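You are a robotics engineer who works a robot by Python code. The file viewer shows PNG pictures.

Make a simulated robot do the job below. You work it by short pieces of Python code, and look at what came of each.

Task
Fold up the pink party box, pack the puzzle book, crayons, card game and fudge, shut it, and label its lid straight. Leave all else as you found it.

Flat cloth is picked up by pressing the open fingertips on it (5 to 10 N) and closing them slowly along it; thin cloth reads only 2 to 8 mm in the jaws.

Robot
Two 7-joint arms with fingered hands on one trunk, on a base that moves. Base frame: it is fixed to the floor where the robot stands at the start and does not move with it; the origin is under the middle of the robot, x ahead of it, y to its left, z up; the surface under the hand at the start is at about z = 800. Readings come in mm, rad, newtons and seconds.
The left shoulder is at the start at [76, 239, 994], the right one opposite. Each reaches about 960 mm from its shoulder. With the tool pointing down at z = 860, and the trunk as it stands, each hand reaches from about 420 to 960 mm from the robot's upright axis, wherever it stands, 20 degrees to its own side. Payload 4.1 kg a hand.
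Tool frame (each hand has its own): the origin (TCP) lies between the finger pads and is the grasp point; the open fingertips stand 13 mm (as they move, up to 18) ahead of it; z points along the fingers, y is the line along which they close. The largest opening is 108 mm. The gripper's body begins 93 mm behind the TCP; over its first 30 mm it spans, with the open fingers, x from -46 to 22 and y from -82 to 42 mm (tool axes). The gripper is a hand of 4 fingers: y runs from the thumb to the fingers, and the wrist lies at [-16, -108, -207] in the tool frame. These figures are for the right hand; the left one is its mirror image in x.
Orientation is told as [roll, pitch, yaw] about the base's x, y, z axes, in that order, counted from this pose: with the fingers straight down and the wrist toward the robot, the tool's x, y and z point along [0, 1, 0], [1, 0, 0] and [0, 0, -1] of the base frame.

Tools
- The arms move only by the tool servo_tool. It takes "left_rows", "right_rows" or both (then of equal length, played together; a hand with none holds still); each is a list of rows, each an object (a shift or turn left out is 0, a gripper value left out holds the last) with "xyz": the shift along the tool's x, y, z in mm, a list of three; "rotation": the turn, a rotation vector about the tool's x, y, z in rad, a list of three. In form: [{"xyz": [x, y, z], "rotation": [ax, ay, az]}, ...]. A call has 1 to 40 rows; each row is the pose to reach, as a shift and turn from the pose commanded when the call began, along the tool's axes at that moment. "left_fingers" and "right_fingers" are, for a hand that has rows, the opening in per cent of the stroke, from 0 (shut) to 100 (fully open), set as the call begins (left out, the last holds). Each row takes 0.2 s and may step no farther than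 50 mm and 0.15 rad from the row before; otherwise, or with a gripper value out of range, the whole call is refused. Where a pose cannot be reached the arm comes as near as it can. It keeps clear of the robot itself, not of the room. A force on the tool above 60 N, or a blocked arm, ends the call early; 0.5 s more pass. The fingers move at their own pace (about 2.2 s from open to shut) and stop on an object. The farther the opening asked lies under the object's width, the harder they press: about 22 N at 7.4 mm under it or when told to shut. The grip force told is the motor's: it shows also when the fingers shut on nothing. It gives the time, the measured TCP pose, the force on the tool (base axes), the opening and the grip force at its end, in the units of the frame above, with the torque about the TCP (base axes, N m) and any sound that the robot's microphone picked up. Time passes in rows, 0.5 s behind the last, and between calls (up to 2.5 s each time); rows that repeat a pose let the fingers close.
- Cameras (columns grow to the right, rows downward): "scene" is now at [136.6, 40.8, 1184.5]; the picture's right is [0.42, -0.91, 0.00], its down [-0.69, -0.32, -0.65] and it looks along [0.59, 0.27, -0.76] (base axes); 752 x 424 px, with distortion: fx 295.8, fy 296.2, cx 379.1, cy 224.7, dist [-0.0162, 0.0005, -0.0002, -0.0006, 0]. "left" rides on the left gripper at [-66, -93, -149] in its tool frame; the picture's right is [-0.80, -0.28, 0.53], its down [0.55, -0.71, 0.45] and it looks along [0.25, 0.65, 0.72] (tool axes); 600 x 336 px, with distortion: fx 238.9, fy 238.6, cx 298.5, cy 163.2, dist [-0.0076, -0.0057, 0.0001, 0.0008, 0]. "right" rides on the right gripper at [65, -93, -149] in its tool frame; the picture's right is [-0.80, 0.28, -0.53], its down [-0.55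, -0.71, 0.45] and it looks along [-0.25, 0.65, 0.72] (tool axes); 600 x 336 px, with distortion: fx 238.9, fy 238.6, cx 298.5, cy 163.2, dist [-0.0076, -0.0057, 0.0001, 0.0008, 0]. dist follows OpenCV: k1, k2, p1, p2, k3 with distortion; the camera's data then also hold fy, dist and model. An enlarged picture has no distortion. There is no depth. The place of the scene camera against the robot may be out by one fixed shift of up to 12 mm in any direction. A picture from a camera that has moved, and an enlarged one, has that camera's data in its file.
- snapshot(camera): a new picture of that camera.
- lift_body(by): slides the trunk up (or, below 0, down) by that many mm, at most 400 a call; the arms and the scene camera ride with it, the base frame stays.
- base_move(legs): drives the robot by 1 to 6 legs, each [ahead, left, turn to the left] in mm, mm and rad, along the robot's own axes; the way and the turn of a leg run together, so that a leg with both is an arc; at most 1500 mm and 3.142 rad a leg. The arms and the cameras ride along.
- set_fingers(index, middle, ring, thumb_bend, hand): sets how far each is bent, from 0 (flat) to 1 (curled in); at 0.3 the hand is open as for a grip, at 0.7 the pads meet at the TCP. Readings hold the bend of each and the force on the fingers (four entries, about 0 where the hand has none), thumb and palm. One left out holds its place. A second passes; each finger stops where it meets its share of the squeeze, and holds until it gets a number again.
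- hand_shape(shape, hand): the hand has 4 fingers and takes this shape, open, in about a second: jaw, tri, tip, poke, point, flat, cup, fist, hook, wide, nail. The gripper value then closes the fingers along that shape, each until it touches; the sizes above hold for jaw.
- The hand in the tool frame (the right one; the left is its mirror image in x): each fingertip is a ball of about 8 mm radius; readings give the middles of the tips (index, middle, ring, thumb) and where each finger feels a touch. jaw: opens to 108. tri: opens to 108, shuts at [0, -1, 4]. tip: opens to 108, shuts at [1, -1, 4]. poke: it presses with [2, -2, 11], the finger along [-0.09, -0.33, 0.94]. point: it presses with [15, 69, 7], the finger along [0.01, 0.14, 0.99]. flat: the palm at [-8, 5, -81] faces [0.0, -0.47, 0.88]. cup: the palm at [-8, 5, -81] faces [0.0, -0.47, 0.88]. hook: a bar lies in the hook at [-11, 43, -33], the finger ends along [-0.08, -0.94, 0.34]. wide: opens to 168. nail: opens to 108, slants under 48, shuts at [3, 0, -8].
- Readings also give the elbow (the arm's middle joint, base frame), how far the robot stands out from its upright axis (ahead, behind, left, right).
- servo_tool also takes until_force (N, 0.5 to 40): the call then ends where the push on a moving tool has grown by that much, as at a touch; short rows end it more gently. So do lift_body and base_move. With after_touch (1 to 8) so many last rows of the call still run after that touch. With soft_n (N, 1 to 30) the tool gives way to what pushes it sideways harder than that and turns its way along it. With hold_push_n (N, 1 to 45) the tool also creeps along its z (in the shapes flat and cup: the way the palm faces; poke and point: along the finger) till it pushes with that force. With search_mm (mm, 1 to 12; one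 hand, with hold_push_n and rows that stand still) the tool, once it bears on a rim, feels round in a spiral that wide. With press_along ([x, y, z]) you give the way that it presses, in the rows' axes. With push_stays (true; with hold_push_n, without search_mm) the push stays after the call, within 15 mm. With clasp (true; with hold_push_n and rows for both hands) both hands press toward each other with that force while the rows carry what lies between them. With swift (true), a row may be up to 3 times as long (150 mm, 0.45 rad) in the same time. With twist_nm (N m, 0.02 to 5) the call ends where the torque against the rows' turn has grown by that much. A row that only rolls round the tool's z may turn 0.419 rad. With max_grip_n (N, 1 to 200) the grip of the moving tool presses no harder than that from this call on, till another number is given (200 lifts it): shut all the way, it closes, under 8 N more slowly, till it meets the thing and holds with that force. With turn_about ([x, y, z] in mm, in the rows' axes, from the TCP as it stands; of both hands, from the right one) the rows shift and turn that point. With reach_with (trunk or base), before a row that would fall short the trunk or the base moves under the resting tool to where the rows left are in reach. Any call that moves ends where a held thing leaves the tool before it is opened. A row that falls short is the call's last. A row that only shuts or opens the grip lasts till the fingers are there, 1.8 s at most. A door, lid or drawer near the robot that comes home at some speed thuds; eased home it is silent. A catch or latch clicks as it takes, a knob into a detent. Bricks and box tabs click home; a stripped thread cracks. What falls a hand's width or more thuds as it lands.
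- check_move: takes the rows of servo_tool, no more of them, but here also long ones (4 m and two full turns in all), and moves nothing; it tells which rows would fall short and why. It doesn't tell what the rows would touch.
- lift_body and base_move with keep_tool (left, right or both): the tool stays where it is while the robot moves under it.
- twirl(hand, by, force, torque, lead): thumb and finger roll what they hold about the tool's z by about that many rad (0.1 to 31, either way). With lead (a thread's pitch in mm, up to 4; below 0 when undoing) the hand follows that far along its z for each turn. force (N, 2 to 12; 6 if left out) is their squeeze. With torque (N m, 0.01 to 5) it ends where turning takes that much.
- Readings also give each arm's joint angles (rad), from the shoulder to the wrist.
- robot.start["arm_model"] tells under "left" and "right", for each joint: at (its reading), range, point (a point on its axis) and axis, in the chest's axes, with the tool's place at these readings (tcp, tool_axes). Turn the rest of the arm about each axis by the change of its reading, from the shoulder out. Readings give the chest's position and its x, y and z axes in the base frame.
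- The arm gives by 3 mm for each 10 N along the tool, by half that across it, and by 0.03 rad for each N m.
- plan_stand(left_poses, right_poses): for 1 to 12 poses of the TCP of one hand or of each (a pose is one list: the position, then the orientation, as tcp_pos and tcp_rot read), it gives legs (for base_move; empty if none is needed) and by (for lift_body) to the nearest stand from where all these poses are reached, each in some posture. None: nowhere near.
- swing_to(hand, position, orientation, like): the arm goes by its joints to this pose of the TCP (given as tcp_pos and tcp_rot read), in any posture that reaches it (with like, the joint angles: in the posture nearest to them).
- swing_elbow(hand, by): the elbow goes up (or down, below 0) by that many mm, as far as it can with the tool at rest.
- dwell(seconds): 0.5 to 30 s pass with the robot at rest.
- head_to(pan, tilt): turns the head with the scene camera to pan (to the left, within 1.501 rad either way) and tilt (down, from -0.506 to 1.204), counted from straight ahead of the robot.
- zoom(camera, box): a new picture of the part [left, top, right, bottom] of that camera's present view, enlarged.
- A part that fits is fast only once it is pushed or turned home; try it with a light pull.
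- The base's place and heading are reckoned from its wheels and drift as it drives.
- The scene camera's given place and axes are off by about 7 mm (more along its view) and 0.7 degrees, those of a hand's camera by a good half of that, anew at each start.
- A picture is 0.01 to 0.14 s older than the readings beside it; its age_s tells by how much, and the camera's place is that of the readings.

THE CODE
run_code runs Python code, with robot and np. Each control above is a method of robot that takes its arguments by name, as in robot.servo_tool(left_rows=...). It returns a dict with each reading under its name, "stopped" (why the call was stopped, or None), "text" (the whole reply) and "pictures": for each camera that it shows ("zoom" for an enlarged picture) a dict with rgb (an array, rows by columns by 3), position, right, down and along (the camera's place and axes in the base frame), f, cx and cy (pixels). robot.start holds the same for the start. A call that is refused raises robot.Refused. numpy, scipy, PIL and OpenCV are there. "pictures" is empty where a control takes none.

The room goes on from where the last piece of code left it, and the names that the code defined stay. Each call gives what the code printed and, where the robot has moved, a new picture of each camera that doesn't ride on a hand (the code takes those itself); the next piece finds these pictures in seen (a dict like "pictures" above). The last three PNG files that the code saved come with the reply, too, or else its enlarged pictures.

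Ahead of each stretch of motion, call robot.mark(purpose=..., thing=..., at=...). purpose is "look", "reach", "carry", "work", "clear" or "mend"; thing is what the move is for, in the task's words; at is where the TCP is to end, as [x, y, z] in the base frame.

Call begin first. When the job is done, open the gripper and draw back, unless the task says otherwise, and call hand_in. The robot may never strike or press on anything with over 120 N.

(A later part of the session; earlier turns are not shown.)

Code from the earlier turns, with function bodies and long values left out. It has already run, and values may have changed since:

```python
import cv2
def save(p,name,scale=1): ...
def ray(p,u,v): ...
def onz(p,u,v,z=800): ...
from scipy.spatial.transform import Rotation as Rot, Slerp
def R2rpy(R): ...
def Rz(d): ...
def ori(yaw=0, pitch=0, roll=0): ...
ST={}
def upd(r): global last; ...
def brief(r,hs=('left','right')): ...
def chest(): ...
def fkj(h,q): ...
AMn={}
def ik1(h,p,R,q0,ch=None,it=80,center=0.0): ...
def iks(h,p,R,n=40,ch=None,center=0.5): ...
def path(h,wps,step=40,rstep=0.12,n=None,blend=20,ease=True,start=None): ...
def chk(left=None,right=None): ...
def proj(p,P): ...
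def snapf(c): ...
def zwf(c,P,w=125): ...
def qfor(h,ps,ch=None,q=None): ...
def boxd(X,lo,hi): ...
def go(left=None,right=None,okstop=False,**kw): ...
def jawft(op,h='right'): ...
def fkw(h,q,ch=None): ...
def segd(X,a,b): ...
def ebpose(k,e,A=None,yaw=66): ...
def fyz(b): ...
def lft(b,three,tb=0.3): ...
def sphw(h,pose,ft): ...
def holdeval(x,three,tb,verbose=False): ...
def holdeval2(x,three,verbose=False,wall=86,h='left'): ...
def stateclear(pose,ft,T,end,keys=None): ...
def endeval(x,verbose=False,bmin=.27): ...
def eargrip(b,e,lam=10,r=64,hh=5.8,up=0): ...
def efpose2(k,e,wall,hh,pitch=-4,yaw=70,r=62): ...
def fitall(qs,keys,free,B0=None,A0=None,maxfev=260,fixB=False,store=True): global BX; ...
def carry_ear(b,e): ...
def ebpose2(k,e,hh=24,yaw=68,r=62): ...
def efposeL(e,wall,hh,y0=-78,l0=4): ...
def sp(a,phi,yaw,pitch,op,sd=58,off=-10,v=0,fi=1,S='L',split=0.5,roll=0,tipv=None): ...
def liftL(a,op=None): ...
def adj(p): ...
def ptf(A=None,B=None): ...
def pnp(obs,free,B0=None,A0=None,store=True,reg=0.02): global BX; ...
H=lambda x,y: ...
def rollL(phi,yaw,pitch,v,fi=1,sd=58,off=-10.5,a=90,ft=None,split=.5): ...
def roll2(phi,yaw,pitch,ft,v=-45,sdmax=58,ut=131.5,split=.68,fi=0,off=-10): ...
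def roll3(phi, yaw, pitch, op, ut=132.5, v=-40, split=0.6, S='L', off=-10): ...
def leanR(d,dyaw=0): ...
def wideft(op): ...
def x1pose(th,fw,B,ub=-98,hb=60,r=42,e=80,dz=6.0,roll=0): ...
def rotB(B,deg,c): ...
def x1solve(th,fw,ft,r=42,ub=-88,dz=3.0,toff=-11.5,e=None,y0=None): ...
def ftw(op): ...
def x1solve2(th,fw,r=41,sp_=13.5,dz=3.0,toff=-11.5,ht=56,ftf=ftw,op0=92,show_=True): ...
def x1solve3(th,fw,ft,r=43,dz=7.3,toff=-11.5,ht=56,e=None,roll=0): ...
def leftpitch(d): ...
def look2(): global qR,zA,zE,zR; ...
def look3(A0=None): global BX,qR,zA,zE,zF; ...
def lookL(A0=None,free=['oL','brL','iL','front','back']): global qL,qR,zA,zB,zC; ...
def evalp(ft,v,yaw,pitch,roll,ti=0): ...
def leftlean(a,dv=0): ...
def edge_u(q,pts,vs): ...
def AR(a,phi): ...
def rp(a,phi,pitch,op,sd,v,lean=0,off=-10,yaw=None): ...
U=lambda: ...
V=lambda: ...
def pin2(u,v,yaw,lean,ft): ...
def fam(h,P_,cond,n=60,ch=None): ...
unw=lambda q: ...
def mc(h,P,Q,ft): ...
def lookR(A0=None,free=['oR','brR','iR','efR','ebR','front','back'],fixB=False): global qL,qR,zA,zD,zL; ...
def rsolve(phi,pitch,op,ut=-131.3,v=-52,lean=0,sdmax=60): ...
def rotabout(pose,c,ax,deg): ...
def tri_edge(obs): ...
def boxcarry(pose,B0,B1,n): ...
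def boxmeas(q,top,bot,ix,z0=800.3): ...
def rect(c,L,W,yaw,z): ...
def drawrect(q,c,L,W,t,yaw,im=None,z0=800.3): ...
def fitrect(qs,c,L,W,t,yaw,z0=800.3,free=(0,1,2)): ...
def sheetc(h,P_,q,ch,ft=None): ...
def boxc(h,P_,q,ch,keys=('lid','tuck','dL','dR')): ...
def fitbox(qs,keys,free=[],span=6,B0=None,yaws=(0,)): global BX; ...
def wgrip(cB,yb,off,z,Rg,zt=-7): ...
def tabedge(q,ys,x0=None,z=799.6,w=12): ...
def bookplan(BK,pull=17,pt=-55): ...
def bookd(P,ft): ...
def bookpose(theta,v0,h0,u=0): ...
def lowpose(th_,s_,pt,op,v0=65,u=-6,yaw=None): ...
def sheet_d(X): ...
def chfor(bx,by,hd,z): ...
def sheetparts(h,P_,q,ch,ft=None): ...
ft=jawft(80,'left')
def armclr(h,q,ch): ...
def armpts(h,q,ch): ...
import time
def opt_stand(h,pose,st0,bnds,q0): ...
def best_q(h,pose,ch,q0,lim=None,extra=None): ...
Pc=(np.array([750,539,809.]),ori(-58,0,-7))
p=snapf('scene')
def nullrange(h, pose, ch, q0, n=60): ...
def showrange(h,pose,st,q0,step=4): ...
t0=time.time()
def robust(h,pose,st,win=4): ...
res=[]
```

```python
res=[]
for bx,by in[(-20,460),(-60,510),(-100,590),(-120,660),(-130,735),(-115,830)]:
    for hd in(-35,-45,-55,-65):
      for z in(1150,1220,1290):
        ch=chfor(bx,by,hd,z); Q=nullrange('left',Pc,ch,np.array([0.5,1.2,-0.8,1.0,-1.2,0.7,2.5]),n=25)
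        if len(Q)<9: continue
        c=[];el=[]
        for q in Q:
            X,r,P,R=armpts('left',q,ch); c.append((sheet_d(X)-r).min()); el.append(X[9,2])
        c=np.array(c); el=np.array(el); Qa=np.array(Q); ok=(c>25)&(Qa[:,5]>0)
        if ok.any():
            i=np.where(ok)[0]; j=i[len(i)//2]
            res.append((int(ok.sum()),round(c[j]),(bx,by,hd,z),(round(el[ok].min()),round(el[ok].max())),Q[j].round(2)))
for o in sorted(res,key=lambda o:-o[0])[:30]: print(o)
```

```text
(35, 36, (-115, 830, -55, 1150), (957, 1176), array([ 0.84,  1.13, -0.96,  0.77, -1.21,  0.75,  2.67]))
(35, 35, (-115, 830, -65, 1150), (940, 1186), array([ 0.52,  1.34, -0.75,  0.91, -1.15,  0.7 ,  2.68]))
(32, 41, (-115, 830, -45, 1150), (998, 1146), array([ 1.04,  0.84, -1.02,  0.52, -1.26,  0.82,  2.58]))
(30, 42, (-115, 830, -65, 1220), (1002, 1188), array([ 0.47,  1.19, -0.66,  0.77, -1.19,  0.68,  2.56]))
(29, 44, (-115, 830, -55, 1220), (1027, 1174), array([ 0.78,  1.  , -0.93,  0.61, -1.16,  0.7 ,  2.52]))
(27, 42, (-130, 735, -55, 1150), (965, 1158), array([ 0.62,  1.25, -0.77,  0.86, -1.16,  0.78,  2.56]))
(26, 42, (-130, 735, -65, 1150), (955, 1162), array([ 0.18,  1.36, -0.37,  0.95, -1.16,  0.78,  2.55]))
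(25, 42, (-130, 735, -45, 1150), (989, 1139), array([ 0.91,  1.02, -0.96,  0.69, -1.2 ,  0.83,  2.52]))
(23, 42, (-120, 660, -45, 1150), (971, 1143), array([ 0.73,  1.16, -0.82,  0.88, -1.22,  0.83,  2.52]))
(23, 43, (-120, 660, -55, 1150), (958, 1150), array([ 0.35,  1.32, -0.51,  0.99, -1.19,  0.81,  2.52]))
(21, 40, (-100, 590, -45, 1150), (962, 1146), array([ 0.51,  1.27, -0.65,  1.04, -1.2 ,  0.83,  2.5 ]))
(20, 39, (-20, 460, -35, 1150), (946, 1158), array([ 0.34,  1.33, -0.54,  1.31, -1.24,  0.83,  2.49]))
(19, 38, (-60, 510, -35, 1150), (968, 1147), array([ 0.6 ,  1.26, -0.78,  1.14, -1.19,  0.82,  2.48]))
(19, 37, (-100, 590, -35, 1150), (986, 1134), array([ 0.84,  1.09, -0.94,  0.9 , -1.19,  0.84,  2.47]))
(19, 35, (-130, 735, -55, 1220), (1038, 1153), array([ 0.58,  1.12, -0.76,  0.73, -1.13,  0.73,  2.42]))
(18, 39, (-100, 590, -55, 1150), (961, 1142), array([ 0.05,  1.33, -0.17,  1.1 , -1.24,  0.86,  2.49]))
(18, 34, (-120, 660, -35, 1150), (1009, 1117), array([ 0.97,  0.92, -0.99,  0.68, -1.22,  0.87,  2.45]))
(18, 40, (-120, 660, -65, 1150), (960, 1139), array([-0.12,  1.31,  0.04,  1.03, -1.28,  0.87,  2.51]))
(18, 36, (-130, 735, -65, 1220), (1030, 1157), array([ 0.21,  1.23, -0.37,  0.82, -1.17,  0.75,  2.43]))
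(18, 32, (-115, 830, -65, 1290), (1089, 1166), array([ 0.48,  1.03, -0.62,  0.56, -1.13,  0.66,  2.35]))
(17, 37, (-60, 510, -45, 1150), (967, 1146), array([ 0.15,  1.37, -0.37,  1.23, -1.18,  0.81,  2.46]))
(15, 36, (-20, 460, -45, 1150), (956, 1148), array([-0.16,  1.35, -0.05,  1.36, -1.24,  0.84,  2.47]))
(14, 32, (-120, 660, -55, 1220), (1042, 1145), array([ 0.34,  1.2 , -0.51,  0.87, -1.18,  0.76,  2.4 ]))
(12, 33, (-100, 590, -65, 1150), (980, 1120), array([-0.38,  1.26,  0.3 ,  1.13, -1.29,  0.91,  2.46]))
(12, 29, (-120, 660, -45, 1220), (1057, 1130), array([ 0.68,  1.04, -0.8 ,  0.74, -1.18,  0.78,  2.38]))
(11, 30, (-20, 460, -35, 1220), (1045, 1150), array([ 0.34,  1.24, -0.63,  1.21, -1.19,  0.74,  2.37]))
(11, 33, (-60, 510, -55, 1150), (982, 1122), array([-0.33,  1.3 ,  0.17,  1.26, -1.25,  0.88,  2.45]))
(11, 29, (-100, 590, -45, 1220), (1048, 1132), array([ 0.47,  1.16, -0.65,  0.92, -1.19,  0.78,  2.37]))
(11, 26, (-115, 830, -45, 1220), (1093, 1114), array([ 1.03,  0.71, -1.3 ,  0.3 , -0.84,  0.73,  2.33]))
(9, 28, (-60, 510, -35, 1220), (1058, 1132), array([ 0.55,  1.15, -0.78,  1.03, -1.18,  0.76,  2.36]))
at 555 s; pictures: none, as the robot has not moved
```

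```python
def swingw(h,q0,q1,ch,ft,n=30):
    Q=[q0+(q1-q0)*t for t in np.linspace(0,1,n)]; P=[fkw(h,q,ch)[:2] for q in Q]; X=np.array([p[0] for p in P])
    print('dev',segd(X,X[0],X[-1]).max().round(0),'sink',(min(X[0,2],X[-1,2])-X[:,2].min()).round(0))
    for i in range(0,n,3): print('  ',X[i].round(0),'z-axis',P[i][1][:,2].round(2),[a[:2] for a in sheetparts(h,P[i],Q[i],ch,ft)[:2]])
    print('min',min(sheetc(h,P[i],Q[i],ch,ft) for i in range(n)))
    return P,Q
q_now=np.array(ST['left_joint angles'])
for st in[(-110,620,-45),(-120,660,-50)]:
    chl=chfor(*st,1130); chh=chfor(*st,1371.6)
    showrange('left',Pc,st+(1130,),np.array([0.5,1.27,-0.65,1.04,-1.2,0.83,2.5]),4)
    qg=ik1('left',*Pc,np.array([0.55,1.27,-0.7,1.04,-1.15,0.83,2.5]),chl)[0]
    q1=ik1('left',np.array([745,545,900.]),Pc[1],qg,chl)[0]; print(qg.round(2),q1.round(2))
    swingw('left',q_now,q1,chh,jawft(80,'left'))
```

```text
[ 1.51  1.34 -2.46  1.3   0.44  0.4   1.62] elbow [ 490.  793. 1212.] clr -10.0
   [ 1.38  1.38 -2.23  1.23  0.12  0.42  1.85] elbow [ 489.  813. 1191.] clr 4.0
   [ 1.23  1.4  -1.97  1.17 -0.18  0.47  2.06] elbow [ 487.  829. 1169.] clr 17.0
   [ 1.07  1.4  -1.68  1.11 -0.46  0.54  2.23] elbow [ 484.  841. 1144.] clr 27.0
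   [ 0.9   1.38 -1.36  1.06 -0.72  0.63  2.37] elbow [ 480.  851. 1117.] clr 34.0
   [ 0.74  1.33 -1.03  1.02 -0.98  0.74  2.47] elbow [ 475.  856. 1086.] clr 40.0
   [ 0.61  1.24 -0.69  0.99 -1.25  0.87  2.54] elbow [ 468.  856. 1050.] clr 43.0
   [ 0.53  1.13 -0.35  0.98 -1.52  1.02  2.57] elbow [ 459.  847. 1011.] clr 41.0
   [ 0.49  0.99 -0.03  0.98 -1.8   1.18  2.56] elbow [448. 827. 971.] clr 36.0
   [ 0.5   0.84  0.28  1.   -2.08  1.35  2.5 ] elbow [437. 795. 936.] clr 16.0
   [ 0.54  0.68  0.57  1.04 -2.37  1.5   2.4 ] elbow [426. 751. 910.] clr -20.0
   [ 0.63  0.54  0.85  1.09 -2.66  1.63  2.26] elbow [416. 699. 898.] clr -55.0
[ 0.63  1.26 -0.74  0.99 -1.21  0.85  2.53] [ 0.71  1.39 -0.73  1.09 -1.21  0.95  2.64]
dev 217.0 sink 2.0
   [120. 150. 941.] z-axis [ 0.04 -0.05 -1.  ] [(269.0, 'upper'), (272.0, 'fore')]
   [217. 117. 942.] z-axis [ 0.06 -0.26 -0.96] [(227.0, 'upper'), (230.0, 'fore')]
   [313. 101. 958.] z-axis [ 0.09 -0.44 -0.89] [(189.0, 'upper'), (192.0, 'fore')]
   [401. 105. 984.] z-axis [ 0.12 -0.57 -0.81] [(155.0, 'fore'), (158.0, 'palm')]
   [ 477.  125. 1011.] z-axis [ 0.11 -0.65 -0.75] [(96.0, 'palm'), (109.0, 'ring')]
   [ 541.  161. 1036.] z-axis [ 0.09 -0.67 -0.74] [(39.0, 'palm'), (47.0, 'fore')]
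   [ 597.  214. 1055.] z-axis [ 0.05 -0.63 -0.77] [(-6.0, 'thumb_tip'), (-4.0, 'fore')]
   [ 647.  283. 1071.] z-axis [ 0.01 -0.53 -0.85] [(11.0, 'thumb'), (13.0, 'thumb_tip')]
   [ 692.  369. 1089.] z-axis [-0.02 -0.38 -0.92] [(57.0, 'thumb_tip'), (59.0, 'thumb')]
   [ 728.  471. 1116.] z-axis [-0.06 -0.2  -0.98] [(52.0, 'palm'), (53.0, 'ring')]
min -10.0
   [ 1.49  1.38 -2.45  1.27  0.45  0.39  1.64] elbow [ 491.  798. 1210.] clr -8.0
   [ 1.35  1.42 -2.22  1.21  0.14  0.42  1.87] elbow [ 490.  817. 1190.] clr 6.0
   [ 1.19  1.44 -1.96  1.15 -0.16  0.47  2.07] elbow [ 489.  832. 1168.] clr 18.0
   [ 1.02  1.44 -1.66  1.09 -0.43  0.53  2.24] elbow [ 487.  845. 1145.] clr 28.0
   [ 0.85  1.41 -1.34  1.04 -0.7   0.62  2.38] elbow [ 483.  854. 1119.] clr 36.0
   [ 0.69  1.36 -1.    1.   -0.96  0.72  2.49] elbow [ 479.  860. 1089.] clr 42.0
   [ 0.57  1.28 -0.67  0.97 -1.22  0.85  2.56] elbow [ 472.  861. 1054.] clr 42.0
   [ 0.49  1.17 -0.33  0.95 -1.5   0.99  2.59] elbow [ 464.  854. 1016.] clr 40.0
   [ 0.45  1.03 -0.01  0.95 -1.78  1.15  2.58] elbow [453. 836. 977.] clr 40.0
   [ 0.46  0.88  0.3   0.97 -2.07  1.32  2.52] elbow [441. 806. 942.] clr 23.0
   [ 0.52  0.73  0.59  1.01 -2.36  1.47  2.43] elbow [429. 764. 915.] clr -11.0
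   [ 0.6   0.58  0.88  1.07 -2.65  1.6   2.29] elbow [417. 713. 902.] clr -52.0
[ 0.59  1.29 -0.72  0.97 -1.18  0.83  2.55] [ 0.65  1.43 -0.71  1.07 -1.18  0.92  2.66]
dev 222.0 sink 4.0
   [ 68. 172. 941.] z-axis [ 0.03 -0.06 -1.  ] [(286.0, 'upper'), (289.0, 'fore')]
   [166. 133. 938.] z-axis [ 0.03 -0.26 -0.96] [(243.0, 'upper'), (246.0, 'fore')]
   [265. 113. 950.] z-axis [ 0.06 -0.43 -0.9 ] [(201.0, 'upper'), (204.0, 'fore')]
   [358. 112. 971.] z-axis [ 0.08 -0.56 -0.82] [(169.0, 'fore'), (169.0, 'upper')]
   [440. 130. 997.] z-axis [ 0.07 -0.64 -0.77] [(114.0, 'palm'), (121.0, 'fore')]
   [ 512.  166. 1020.] z-axis [ 0.05 -0.65 -0.75] [(50.0, 'palm'), (60.0, 'fore')]
   [ 576.  217. 1041.] z-axis [ 0.02 -0.62 -0.79] [(3.0, 'thumb_tip'), (5.0, 'fore')]
   [ 633.  286. 1059.] z-axis [-0.01 -0.52 -0.85] [(-2.0, 'thumb'), (3.0, 'thumb_tip')]
   [ 683.  371. 1081.] z-axis [-0.04 -0.38 -0.93] [(48.0, 'thumb_tip'), (49.0, 'thumb')]
   [ 725.  472. 1113.] z-axis [-0.07 -0.19 -0.98] [(55.0, 'palm'), (56.0, 'ring')]
min -10.37903299071187
at 555 s; pictures: none, as the robot has not moved
```

```python
st=(-115,640,-47); chl=chfor(*st,1130); chh=chfor(*st,1371.6)
qg=ik1('left',*Pc,np.array([0.6,1.28,-0.72,0.98,-1.2,0.84,2.54]),chl)[0]
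q1=ik1('left',np.array([742,545,900.]),Pc[1],qg,chl)[0]
P0=fkw('left',q_now,chh)[:2]; print(P0[0])
for M,Rm in[((380,380,1170),ori(-55,-3,-3)),((450,450,1170),ori(-58,0,-5)),((420,400,1160),ori(-50,-15,0))]:
    ps=path('left',[(np.array(M,float),Rm)],start=P0)
    o=qfor('left',ps,ch=chh,q=q_now); print(M,o[-1][0].round(2),max(k[1] for k in o),min(sheetc('left',p_,k[0],chh,jawft(80,'left')) for p_,k in zip(ps,o)))
    swingw('left',o[-1][0],q1,chh,jawft(80,'left'))
```

```text
[ 98.44 162.75 941.17]
(380, 380, 1170) [ 0.53  0.57 -0.38  2.48  0.53 -1.96  0.84] 0.00045306441750777064 150.50958338370694
dev 262.0 sink 0.0
   [ 380.  380. 1170.] z-axis [-0.01 -0.07 -1.  ] [(159.0, 'upper'), (162.0, 'fore')]
   [ 448.  331. 1197.] z-axis [ 0.06 -0.32 -0.95] [(153.0, 'upper'), (156.0, 'fore')]
   [ 517.  299. 1235.] z-axis [ 0.18 -0.53 -0.83] [(150.0, 'upper'), (153.0, 'fore')]
   [ 573.  282. 1277.] z-axis [ 0.3  -0.68 -0.67] [(151.0, 'fore'), (153.0, 'upper')]
   [ 609.  275. 1312.] z-axis [ 0.34 -0.77 -0.53] [(143.0, 'fore'), (161.0, 'upper')]
   [ 629.  273. 1326.] z-axis [ 0.31 -0.83 -0.47] [(138.0, 'fore'), (158.0, 'ring_tip')]
   [ 643.  281. 1312.] z-axis [ 0.24 -0.83 -0.51] [(142.0, 'fore'), (146.0, 'wr')]
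   [ 662.  309. 1270.] z-axis [ 0.15 -0.74 -0.65] [(131.0, 'ring'), (131.0, 'ring_tip')]
   [ 690.  368. 1215.] z-axis [ 0.07 -0.55 -0.83] [(101.0, 'ring'), (101.0, 'ring_tip')]
   [ 723.  463. 1164.] z-axis [-0.02 -0.27 -0.96] [(61.0, 'ring'), (62.0, 'palm')]
min 34.77153992349008
(450, 450, 1170) [ 0.4   1.07 -0.27  2.45  0.94 -1.52  0.86] 0.00010041534455501248 134.4287904721936
dev 260.0 sink 0.0
   [ 450.  450. 1170.] z-axis [-0.07 -0.05 -1.  ] [(134.0, 'ring_tip'), (143.0, 'ring')]
   [ 523.  404. 1209.] z-axis [ 0.01 -0.32 -0.95] [(139.0, 'ring_tip'), (141.0, 'middle_tip')]
   [ 590.  376. 1257.] z-axis [ 0.14 -0.53 -0.84] [(159.0, 'thumb_tip'), (181.0, 'thumb')]
   [ 638.  361. 1305.] z-axis [ 0.24 -0.68 -0.69] [(143.0, 'ring'), (143.0, 'ring_tip')]
   [ 665.  353. 1341.] z-axis [ 0.28 -0.77 -0.57] [(119.0, 'ring_tip'), (120.0, 'ring')]
   [ 675.  348. 1353.] z-axis [ 0.26 -0.81 -0.52] [(112.0, 'ring_tip'), (113.0, 'ring')]
   [ 679.  351. 1337.] z-axis [ 0.19 -0.8  -0.57] [(110.0, 'ring_tip'), (111.0, 'ring')]
   [ 687.  368. 1295.] z-axis [ 0.12 -0.71 -0.69] [(104.0, 'ring'), (104.0, 'ring_tip')]
   [ 704.  410. 1235.] z-axis [ 0.05 -0.52 -0.85] [(85.0, 'ring'), (86.0, 'ring_tip')]
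   [ 727.  481. 1175.] z-axis [-0.03 -0.26 -0.96] [(57.0, 'palm'), (57.0, 'ring')]
min 34.77153992349031
(420, 400, 1160) [ 0.34  0.34 -0.26  2.48  0.12 -1.84  0.48] 0.0011203553777812548 153.0488573055507
dev 241.0 sink 0.0
   [ 420.  400. 1160.] z-axis [ 0.17 -0.2  -0.97] [(158.0, 'ring_tip'), (166.0, 'middle_tip')]
   [ 483.  360. 1192.] z-axis [ 0.3  -0.36 -0.88] [(150.0, 'ring_tip'), (152.0, 'middle_tip')]
   [ 536.  328. 1231.] z-axis [ 0.43 -0.5  -0.75] [(149.0, 'thumb_tip'), (170.0, 'upper')]
   [ 573.  303. 1268.] z-axis [ 0.51 -0.62 -0.6 ] [(155.0, 'thumb_tip'), (156.0, 'fore')]
   [ 595.  282. 1293.] z-axis [ 0.5  -0.72 -0.47] [(135.0, 'fore'), (160.0, 'upper')]
   [ 607.  270. 1295.] z-axis [ 0.42 -0.79 -0.44] [(119.0, 'fore'), (138.0, 'wr')]
   [ 621.  274. 1272.] z-axis [ 0.31 -0.8  -0.52] [(113.0, 'fore'), (113.0, 'wr')]
   [ 645.  303. 1230.] z-axis [ 0.2  -0.71 -0.68] [(118.0, 'thumb_tip'), (119.0, 'fore')]
   [ 680.  366. 1184.] z-axis [ 0.1  -0.51 -0.85] [(100.0, 'thumb_tip'), (114.0, 'fore')]
   [ 720.  464. 1150.] z-axis [-0.01 -0.24 -0.97] [(66.0, 'ring'), (67.0, 'palm')]
min 34.77153992349008
at 555 s; pictures: none, as the robot has not moved
```

```python
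def plen(P): 
    X=np.array([p[0] for p in P]); return np.linalg.norm(np.diff(X,axis=0),axis=1).sum(), np.degrees(sum(Rot.from_matrix(a[1].T@b[1]).magnitude() for a,b in zip(P[:-1],P[1:])))
res=[]; f80=jawft(80,'left')
for M in[(400,300,1130),(480,330,1140),(560,380,1160),(560,460,1160),(640,440,1160)]:
  for yaw in(-50,-65,-80):
    for pit in(-15,-30,-45):
      for rol in(0,-15):
        ps=path('left',[(np.array(M,float),ori(yaw,pit,rol))],start=P0,step=60,rstep=.2)
        o=qfor('left',ps,ch=chh,q=q_now)
        if max(k[1] for k in o)>.01: continue
        qa=o[-1][0]; Q=[qa+(q1-qa)*t for t in np.linspace(0,1,14)]; P=[fkw('left',q,chh)[:2] for q in Q]; X=np.array([p[0] for p in P])
        dev=segd(X,X[0],X[-1]).max(); L,A=plen([P0]+ps+P)
        if dev<150: res.append((round(L+4*A),round(L),round(A),round(dev),M,yaw,pit,rol,qa.round(2),round(min(sheetc('left',p_,q,chh,f80) for p_,q in list(zip(P,Q))[:-3]+list(zip(ps,[k[0] for k in o]))))))
for o in sorted(res,key=lambda o:o[0])[:14]: print(o)
```

```text
(1194, 848, 86, 67, (560, 460, 1160), -65, -30, -15, array([ 0.15,  1.53, -0.56,  2.05,  0.36, -0.04,  1.23]), 78)
(1194, 841, 88, 61, (560, 460, 1160), -80, -30, 0, array([ 0.24,  1.58, -0.68,  2.04,  0.29, -0.  ,  1.09]), 71)
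(1200, 859, 85, 75, (560, 460, 1160), -65, -30, 0, array([ 0.12,  1.48, -0.52,  2.15,  0.08, -0.37,  1.32]), 78)
(1216, 830, 96, 52, (560, 460, 1160), -65, -45, 0, array([-0.07,  1.24, -0.3 ,  1.99, -0.69, -0.17,  1.83]), 22)
(1217, 825, 98, 26, (640, 440, 1160), -65, -45, 0, array([ 0.11,  1.18, -0.35,  1.77, -0.41, -0.04,  1.56]), 33)
(1218, 812, 101, 13, (640, 440, 1160), -65, -45, -15, array([ 0.17,  1.22, -0.42,  1.65, -0.06,  0.26,  1.41]), 32)
(1223, 804, 105, 10, (640, 440, 1160), -80, -45, 0, array([ 0.2 ,  1.25, -0.45,  1.63, -0.12,  0.32,  1.3 ]), 32)
(1226, 867, 90, 79, (560, 460, 1160), -50, -30, -15, array([ 0.04,  1.4 , -0.41,  2.16,  0.12, -0.42,  1.46]), 83)
(1227, 827, 100, 40, (560, 380, 1160), -65, -45, 0, array([ 0.24,  1.19, -0.58,  1.97, -0.46, -0.34,  1.61]), 45)
(1229, 817, 103, 28, (560, 380, 1160), -65, -45, -15, array([ 0.2 ,  1.14, -0.49,  1.87, -0.19, -0.01,  1.47]), 49)
(1230, 822, 102, 43, (560, 460, 1160), -65, -45, -15, array([-0.06,  1.18, -0.24,  1.89, -0.31,  0.15,  1.58]), 32)
(1231, 845, 97, 56, (560, 460, 1160), -80, -30, -15, array([ 0.87,  1.67, -1.45,  1.92,  0.58,  0.38,  1.03]), 71)
(1233, 812, 105, 25, (560, 380, 1160), -80, -45, 0, array([ 0.24,  1.19, -0.53,  1.85, -0.23,  0.05,  1.36]), 48)
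(1234, 839, 99, 57, (560, 460, 1160), -50, -45, -15, array([-0.09,  1.2 , -0.28,  2.01, -0.63, -0.23,  1.92]), 21)
at 555 s; pictures: none, as the robot has not moved
```

```python
robot.mark(purpose='look',thing='crayons',at=[362,-62,937])
r=upd(robot.head_to(pan=0.6,tilt=0.8)); 
p=snapf('scene'); save(p,'s.png',2)
print(r['text'][:2500])
```

```text
time: 556.7
left_tcp_pos: [362.3, -62.6, 936.7]
left_tcp_rot: [-0.006, -0.055, -0.073]
left_contact_force: [-0.3, 0.0, 0.6]
left_moment: [0.03, 0.01, 0.02]
left_width: 63.3
left_finger_force: 0.1
left_shape: jaw
left_bend: [0.47, 0.46, 0.46, 0.47]
left_finger forces: [0.0, 0.0, 0.0, 0.0, 0.0, 0.0]
left_fingertips: [[-8.3, 39.1, 4.4], [9.0, 39.6, 3.8], [28.5, 40.8, -0.1], [4.2, -41.7, 2.8]]
left_joint angles: [0.665, -0.005, -1.304, 1.642, -0.072, -1.651, 1.433]
left_elbow: [176.8, 289.2, 1071.2]
right_tcp_pos: [353.7, -242.7, 1324.4]
right_tcp_rot: [-0.004, -0.492, 0.961]
right_contact_force: [0.4, -0.1, -0.6]
right_moment: [-0.02, -0.02, -0.02]
right_width: 49.0
right_finger_force: 0.0
right_shape: jaw
right_bend: [0.52, 0.52, 0.52, 0.52]
right_finger forces: [0.0, 0.1, 0.0, 0.0, 0.0, 0.0]
right_fingertips: [[9.0, 31.5, 3.8], [-8.6, 32.1, 4.2], [-26.6, 32.9, -0.6], [-2.3, -31.3, 3.0]]
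right_joint angles: [1.637, 2.028, -1.887, 2.08, -0.154, 0.634, 1.625]
right_elbow: [-70.1, -493.5, 1497.8]
trunk travel left (down, up): [-877.0, 63.0]
robot x, y, heading: [-133.1, 113.5, 0.001]
stands out: [568.0, 289.0, 305.0, 677.0]
chest position: [-128.0, 106.9, 1371.6]
chest axes: [[1.0, -0.0044, -0.0027], [0.0044, 1.0, 0.0025], [0.0027, -0.0025, 1.0]]
head pan, tilt: [0.602, 0.801]
stops so far: 1, the hardest at 63 N
at 557 s; pictures: scene, s.png
```

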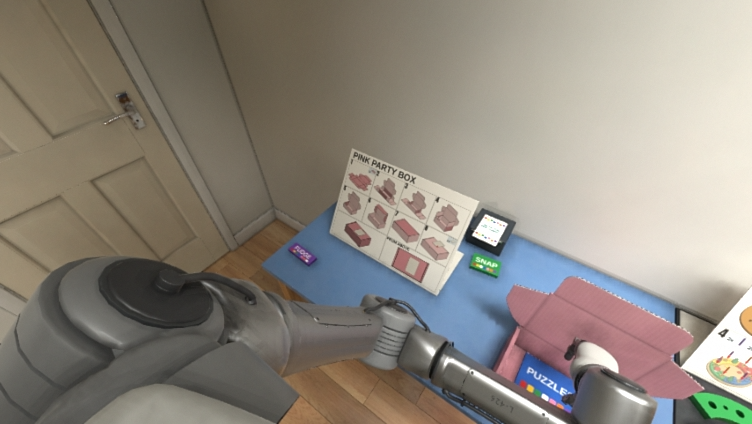

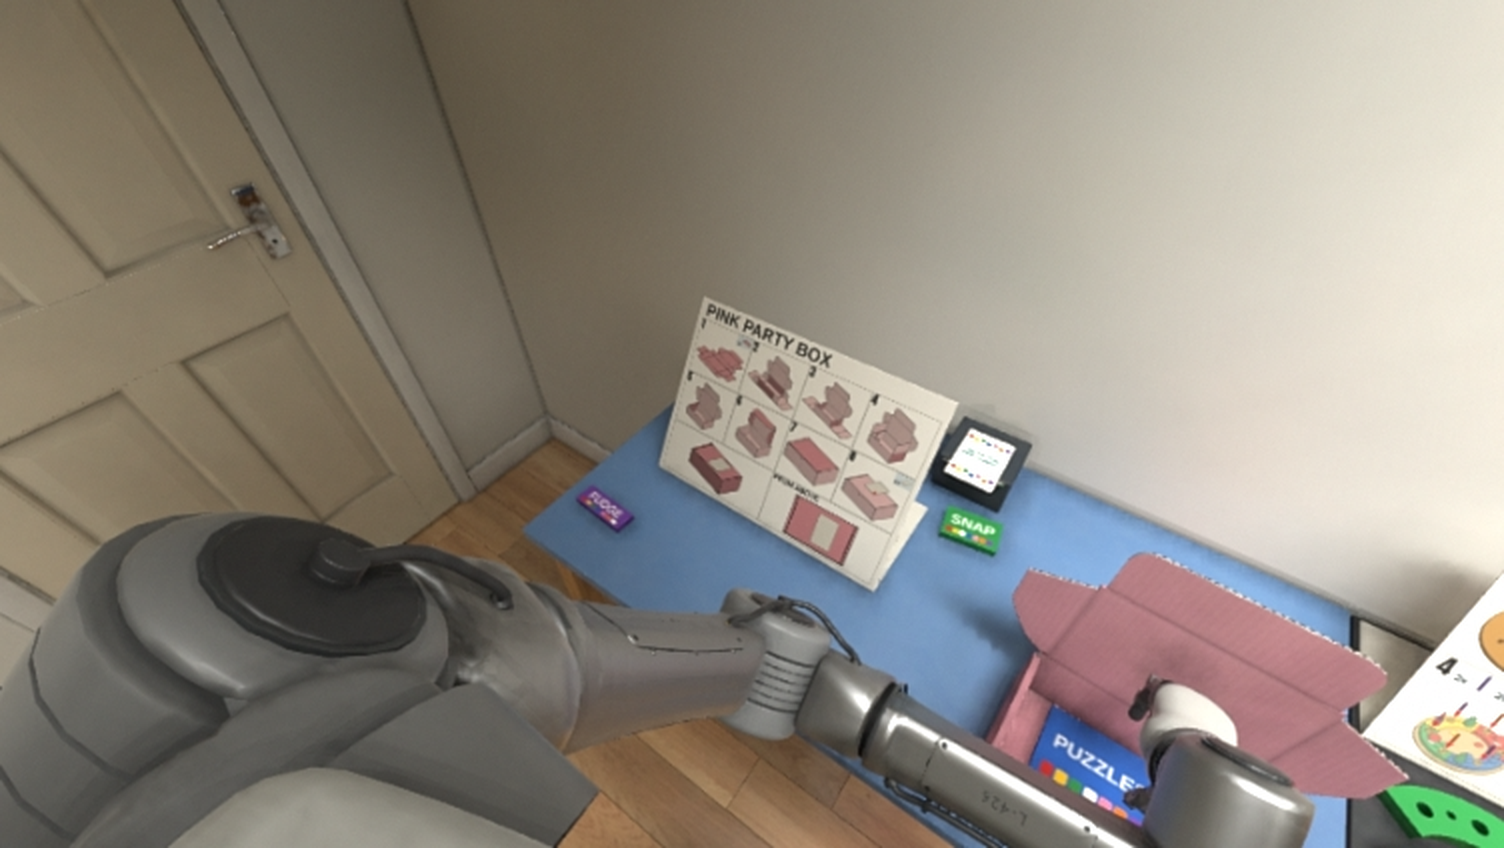

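```python
S_before=p
th=np.radians(-47); D=np.array([-115+133.1,640-113.5,0]); v=Rz(23.5)@D/(np.sin(th/2)/(th/2)); print(v)
robot.mark(purpose='reach',thing='crayons',at=[98,163,937])
r=upd(robot.base_move(legs=[[float(v[0]),float(v[1]),float(th)]])); brief(r); print(ST['robot x, y, heading'],ST['chest position'])
p=snapf('scene'); im=p['rgb'].copy(); im=cv2.resize(im,None,fx=2,fy=2,interpolation=cv2.INTER_CUBIC)
SHC=np.array([[458,266,801],[472,707,801],[617,703,1069],[603,262,1069]],float)
def mk(im,p,P,s=2,col=(0,255,0)):
    for u,v in proj(p,P): cv2.circle(im,(int(round((u+.5)*s-.5)),int(round((v+.5)*s-.5))),3,col,1)
mk(im,p,SHC); mk(im,p,[[345,702,811],[645,192,817],[826,775,800],[241,775,800],[750,539,811]],col=(255,0,0)); save(im,'s.png')
```

```text
[-198.87  504.06    0.  ]
t=560.0 stopped=None
 left: p=[101.1 168.6 936.6] rpy=[ -0.3  -3.  -50.5] F=[0.8, 0.7, 0.2] M=[-0.01, -0.03, 0.0] w=63.3 g=0.1 ff=[0.0, 0.0, 0.0, 0.0, 0.0, 0.0]
 right: p=[ -35.9   49.6 1324.3] rpy=[ -0.1 -28.2   8.4] F=[0.1, -0.2, 0.4] M=[0.03, 0.02, -0.01] w=49.0 g=0.1 ff=[0.1, 0.0, 0.0, 0.0, 0.0, 0.1]
[-108.3, 647.2, -0.816] [-113.5, 642.0, 1371.0]
at 560 s; pictures: scene, s.png
```

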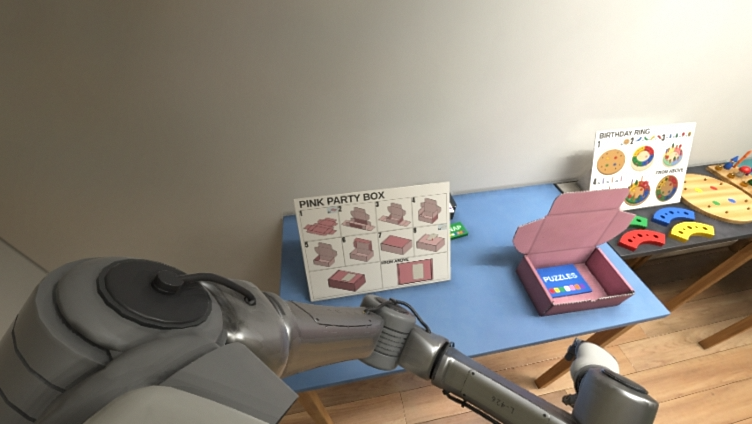

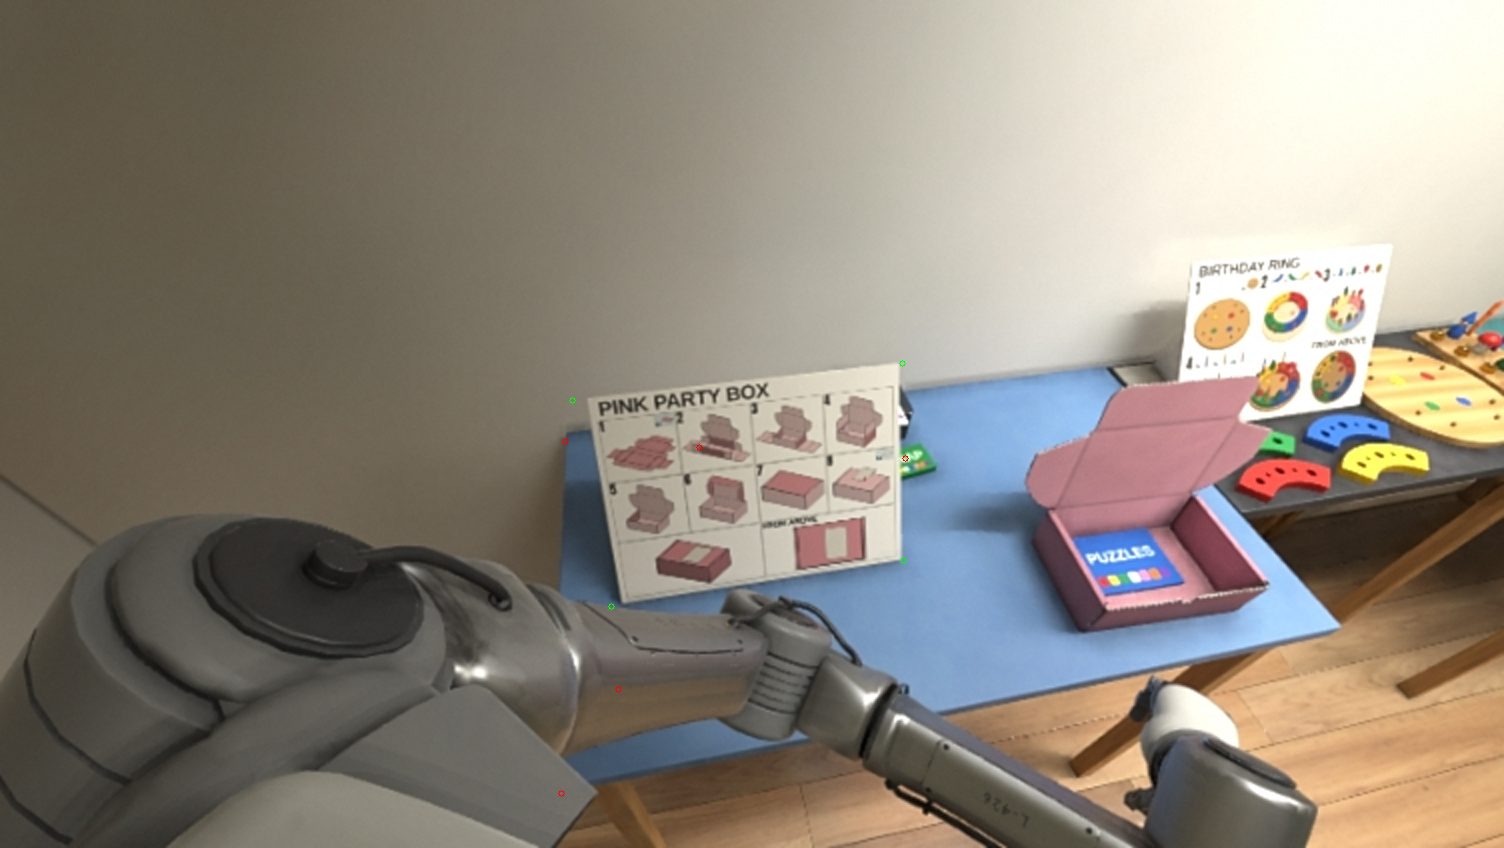

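```python
def tri2(obs):
    A=np.zeros((3,3)); b=np.zeros(3)
    for p_,u,v in obs:
        d=ray(p_,u,v); Mx=np.eye(3)-np.outer(d,d); A+=Mx; b+=Mx@np.array(p_['position'])
    X=np.linalg.solve(A,b); return X,[np.round(proj(p_,X)[0]-[u,v],1) for p_,u,v in obs]
h2=lambda u,v:((u+.5)/2-.5,(v+.5)/2-.5)
for nm,a,b in[('TL',(704,297),(588,398)),('TR',(958,403),(898,363)),('BL',(660,466),(621,600)),('BR',(874,590),(902,560))]:
    X,e=tri2([(S_before,*h2(*a)),(p,*h2(*b))]); print(nm,X.round(0),e, onz(S_before,*h2(*a),801 if nm[0]=='B' else 1069).round(0), onz(p,*h2(*b),801 if nm[0]=='B' else 1069).round(0))
for nm,b in[('table back left',(567,432)),('back',(905,390)),('back right',(1108,367)),('front right',(1340,627)),('front',(950,707)),('front',(620,774))]: print(nm,onz(p,*h2(*b),800).round(0))
```

```text
TL [ 607.  682. 1076.] [array([ 0.1, -0.3]), array([0.1, 0.4])] [ 614.  688. 1069.] [ 617.  683. 1069.]
TR [ 600.  270. 1073.] [array([-0.1,  0.2]), array([-0. , -0.2])] [ 605.  271. 1069.] [ 604.  268. 1069.]
BL [471. 691. 809.] [array([ 0.4, -0.7]), array([0.1, 1. ])] [472. 696. 801.] [479. 693. 801.]
BR [453. 274. 816.] [array([-0.5,  0.8]), array([-0.2, -0.9])] [465. 276. 801.] [459. 268. 801.]
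table back left [849. 772. 800.]
back [833. 113. 800.]
back right [ 815. -335.  800.]
front right [ 220. -307.  800.]
front [238. 289. 800.]
front [247. 707. 800.]
at 560 s; pictures: none, as the robot has not moved
```

```python
def sheet_d(X):
    o=np.array([453,266,801.]); e1=np.array([14,426,0.]); L1=np.linalg.norm(e1); e1/=L1; e2=np.array([146,-4,275.]); e2-=e1*(e1@e2); L2=np.linalg.norm(e2); e2/=L2; n=np.cross(e1,e2)
    Lc=(X-o)@np.array([e1,e2,n]).T
    d=boxd(Lc,[0,0,-3],[L1,L2,8])
    ds=boxd(X,[560,355,800],[652,615,900]); ds2=boxd(X,[560,355,800],[625,615,1000])
    return np.minimum.reduce([d,ds,ds2,boxd(X,[460,264,800],[662,696,804]),boxd(X,[430,-1300,760],[840,-335,830]),boxd(X,[615,-800,800],[840,-325,1075]),boxd(X,[843,-2000,0],[900,2000,2000]),boxd(X,[712,165,800],[820,292,890]),boxd(X,[690,188,878],[720,268,890])])
chh=chest(); chl=(chh[0]-[0,0,241],chh[1])
qg=ik1('left',*Pc,np.array([0.6,1.28,-0.72,0.98,-1.2,0.84,2.54]),chl)[0]
q1=ik1('left',np.array([740,545,900.]),Pc[1],qg,chl)[0]
print(qg.round(2),q1.round(2),sheetparts('left',Pc,qg,chl,f80)[:6])
ps=path('left',[(np.array([560,445,1165.]),ori(-65,-28,-3))],step=45)
o=qfor('left',ps); print(len(ps),o[-1][0].round(2),max(k[1] for k in o),min(sheetc('left',p_,k[0],chh,f80) for p_,k in zip(ps,o)))
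swingw('left',o[-1][0],q1,chh,f80)
t=chk(left=ps)
if 'every row is in reach' in t:
    robot.mark(purpose='reach',thing='crayons',at=[740,545,1141])
    go(left=ps,lf=82); print(ST['left_joint angles'],ST['left_elbow'],ST['chest position'])
    swingw('left',np.array(ST['left_joint angles']),q1,chest(),f80)
```

```text
[ 0.64  1.25 -0.73  0.96 -1.22  0.85  2.55] [ 0.71  1.38 -0.73  1.09 -1.22  0.94  2.67] [(11.0, 'cam', [658.0, 596.0, 973.0]), (27.0, 'palm', [795.0, 546.0, 906.0]), (28.0, 'ring', [806.0, 515.0, 847.0]), (30.0, 'ring_tip', [805.0, 508.0, 822.0]), (42.0, 'fore', [756.0, 704.0, 984.0]), (42.0, 'wr', [756.0, 704.0, 984.0])]
16 [ 0.25  1.46 -0.58  2.15  0.32 -0.4   1.15] 0.00024104206333391476 75.6706773337169
dev 96.0 sink 0.0
   [ 560.  445. 1165.] z-axis [ 0.15 -0.45 -0.88] [(76.0, 'thumb_tip'), (96.0, 'thumb')]
   [ 587.  430. 1195.] z-axis [ 0.17 -0.54 -0.82] [(83.0, 'thumb_tip'), (104.0, 'thumb')]
   [ 606.  420. 1217.] z-axis [ 0.17 -0.6  -0.78] [(98.0, 'thumb_tip'), (117.0, 'thumb')]
   [ 620.  415. 1230.] z-axis [ 0.15 -0.63 -0.76] [(110.0, 'thumb_tip'), (127.0, 'thumb')]
   [ 632.  415. 1233.] z-axis [ 0.12 -0.63 -0.77] [(115.0, 'thumb_tip'), (132.0, 'thumb')]
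   [ 645.  421. 1226.] z-axis [ 0.09 -0.59 -0.8 ] [(114.0, 'thumb_tip'), (132.0, 'thumb')]
   [ 661.  433. 1212.] z-axis [ 0.06 -0.52 -0.85] [(110.0, 'thumb_tip'), (128.0, 'thumb')]
   [ 680.  453. 1193.] z-axis [ 0.02 -0.42 -0.91] [(105.0, 'thumb_tip'), (107.0, 'fore')]
   [ 702.  481. 1172.] z-axis [-0.02 -0.29 -0.96] [(82.0, 'fore'), (82.0, 'wr')]
   [ 725.  517. 1152.] z-axis [-0.06 -0.16 -0.99] [(56.0, 'palm'), (57.0, 'ring')]
min 36.730963375179385
every row is in reach
left fingertips at the last pose, as now bent (base frame): [[569.0, 410.0, 1180.0], [585.0, 416.0, 1180.0], [602.0, 425.0, 1183.0], [550.0, 480.0, 1143.0]]
t=563.7 stopped=None
 left: p=[ 560.9  446.7 1163.3] rpy=[ -3.2 -28.1 -65. ] F=[0.2, 0.6, 0.0] M=[-0.02, 0.03, -0.02] w=86.9 g=0.0 ff=[0.0, 0.0, 0.2, 0.0, 0.1, 0.1]
[0.237, 1.457, -0.565, 2.168, 0.314, -0.414, 1.15] [430.2, 968.2, 1321.6] [-111.2, 645.2, 1371.1]
dev 96.0 sink 0.0
   [ 558.  448. 1167.] z-axis [ 0.15 -0.45 -0.88] [(79.0, 'thumb_tip'), (99.0, 'thumb')]
   [ 586.  432. 1197.] z-axis [ 0.18 -0.55 -0.82] [(85.0, 'thumb_tip'), (106.0, 'thumb')]
   [ 605.  422. 1219.] z-axis [ 0.18 -0.61 -0.77] [(100.0, 'thumb_tip'), (119.0, 'thumb')]
   [ 620.  417. 1232.] z-axis [ 0.16 -0.64 -0.75] [(111.0, 'thumb_tip'), (129.0, 'thumb')]
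   [ 633.  417. 1234.] z-axis [ 0.13 -0.63 -0.76] [(116.0, 'thumb_tip'), (133.0, 'thumb')]
   [ 646.  423. 1227.] z-axis [ 0.09 -0.6  -0.8 ] [(115.0, 'thumb_tip'), (132.0, 'thumb')]
   [ 662.  435. 1213.] z-axis [ 0.06 -0.53 -0.85] [(110.0, 'thumb_tip'), (128.0, 'thumb')]
   [ 681.  455. 1193.] z-axis [ 0.02 -0.42 -0.91] [(105.0, 'thumb_tip'), (106.0, 'fore')]
   [ 703.  483. 1172.] z-axis [-0.02 -0.3  -0.95] [(80.0, 'fore'), (80.0, 'wr')]
   [ 727.  519. 1151.] z-axis [-0.06 -0.16 -0.99] [(54.0, 'palm'), (56.0, 'ring')]
min 34.6933897372345
at 564 s; pictures: scene
```

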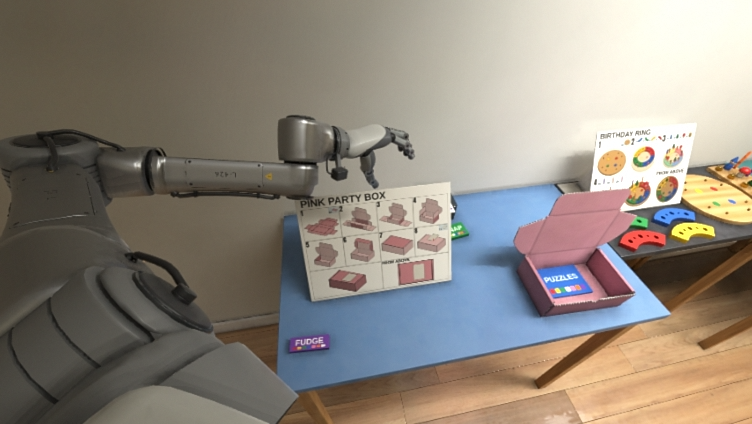

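```python
L1=snapf('left'); im=cv2.resize(L1['rgb'],None,fx=2,fy=2,interpolation=cv2.INTER_CUBIC); mk(im,L1,[[750,539,811]],col=(255,0,0)); mk(im,L1,[[607,682,1076],[600,270,1073],[843,600,800],[843,300,800]]); save(im,'l.png'); print(L1['position'])
```

```text
[ 441.37  559.03 1250.04]
at 564 s; pictures: l.png
```

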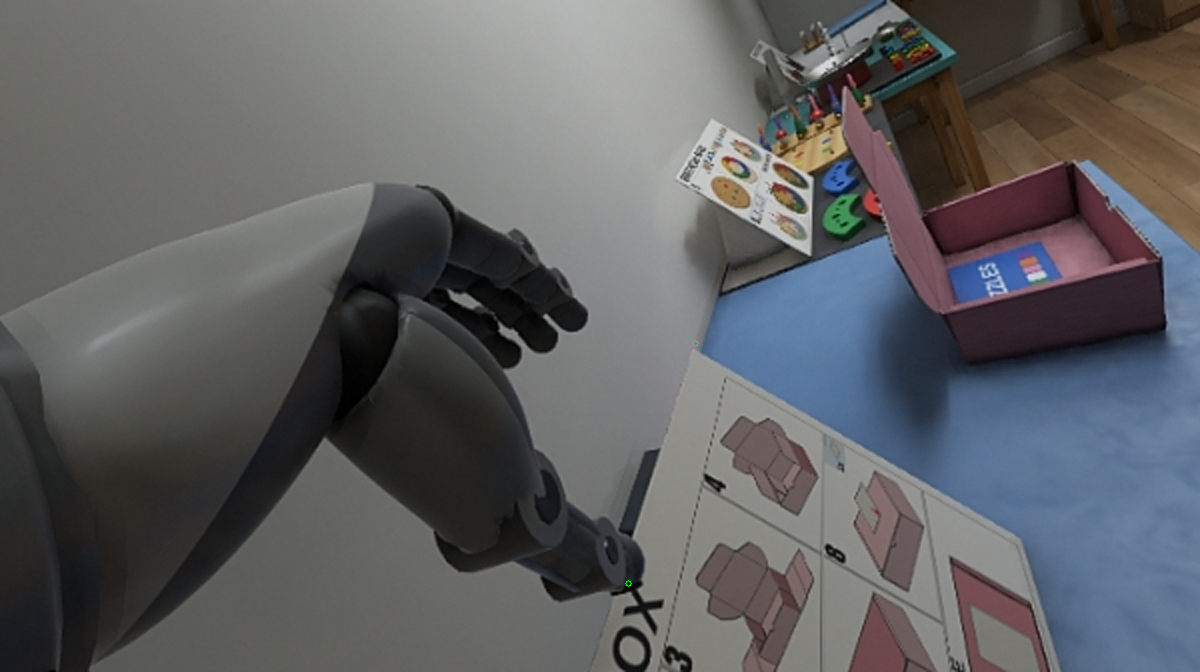

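```python
ps_=snapf('scene'); print(onz(ps_,245,328,0).round(0),onz(ps_,272,324,0).round(0))
P1=(np.array([738,545,1141.]),Pc[1]); q1=ik1('left',*P1,q1,chest())[0]
r=upd(robot.swing_to(hand='left',position=P1[0].tolist(),orientation=[float(x) for x in R2rpy(P1[1])],like=q1.tolist())); brief(r,('left',)); print(q1.round(2),ST['left_joint angles'],ST['left_elbow'],ST['chest position'])
L2=snapf('left'); im=cv2.resize(L2['rgb'],None,fx=2,fy=2,interpolation=cv2.INTER_CUBIC); mk(im,L2,[[750,539,811]],col=(255,0,0)); mk(im,L2,[[607,682,1076],[600,270,1073],[843,600,800],[843,300,800]]); save(im,'l.png'); print(L2['position'])
```

```text
[ 856. 1158.    0.] [ 850. 1013.    0.]
t=566.6 stopped=None
 left: p=[ 738.   545.3 1141.9] rpy=[ -7.2  -0.1 -57.9] F=[0.6, 0.7, -0.4] M=[0.04, 0.05, 0.03] w=87.0 g=0.1 ff=[0.0, 0.0, 0.1, 0.0, 0.0, 0.0]
[ 0.71  1.39 -0.73  1.11 -1.23  0.93  2.69] [0.7, 1.41, -0.731, 1.14, -1.222, 0.92, 2.707] [472.7, 892.4, 1353.5] [-109.4, 644.6, 1371.1]
[ 645.65  599.46 1292.37]
at 567 s; pictures: scene, l.png
```

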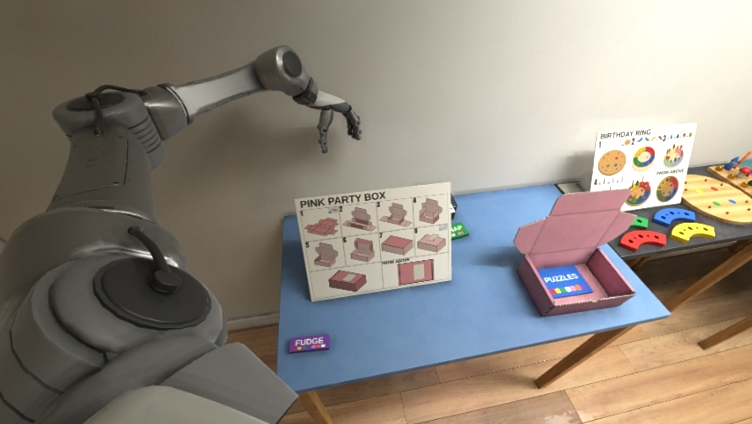

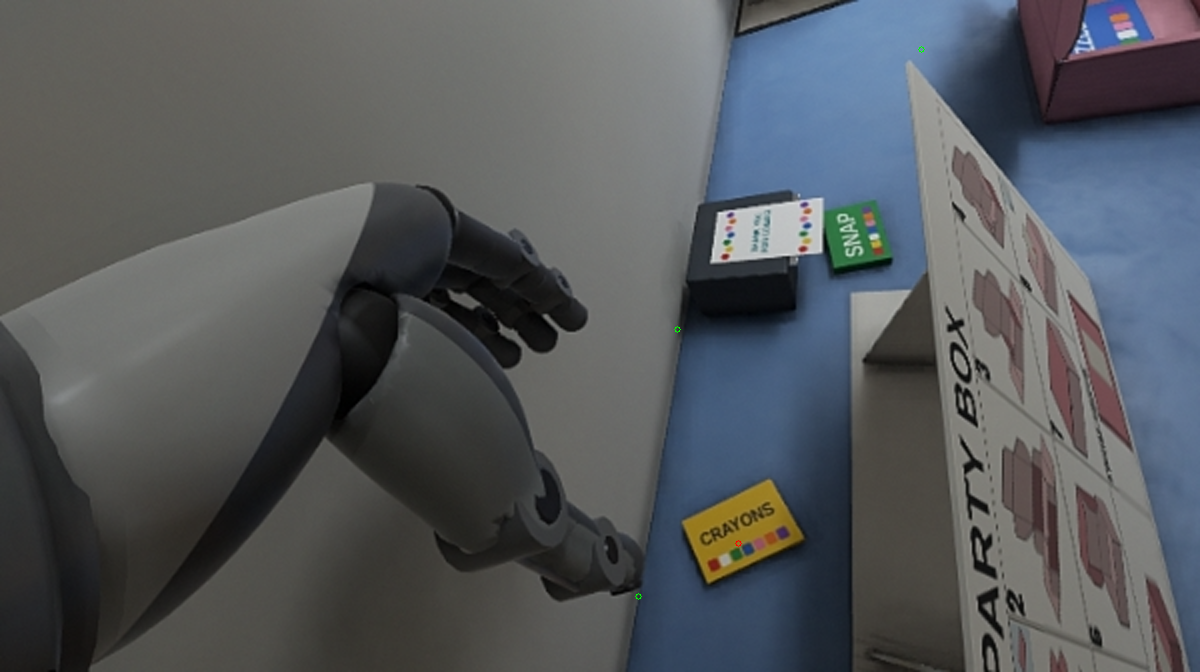

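```python
for uv in[(682,522),(771,480),(803,538),(708,583)]: print(onz(L2,*h2(*uv),811).round(1))
print('table back',[onz(L2,*h2(*uv),800).round(0) for uv in[(652,520),(640,595),(680,345)]],'foot',onz(L2,*h2(851,400),804).round(0),onz(L2,*h2(853,640),804).round(0),onz(L2,*h2(866,660),804).round(0))
Z2=zwf('left',[746,530,811],70)
c0=np.mean([onz(L2,*h2(*uv),811) for uv in[(682,522),(771,480),(803,538),(708,583)]],0)
CR=fitrect([Z2],c0,95,62,11,-58,free=(0,1,2,3,4)); save(drawrect(Z2,*CR),'z.png')
ZL2=zwf('left',[730,225,870],90); save(ZL2,'zl.png',2)
```

```text
[804.6 528.1 811. ]
[723.2 479.  811. ]
[694.9 526.6 811. ]
[774.  576.6 811. ]
table back [array([840., 529., 800.]), array([841., 598., 800.]), array([837., 323., 800.])] foot [653. 393. 804.] [659. 596. 804.] [650. 607. 804.]
rect [751.3 524.4 -58.2  95.   61.9  11. ]
at 567 s; pictures: z.png, zl.png
```

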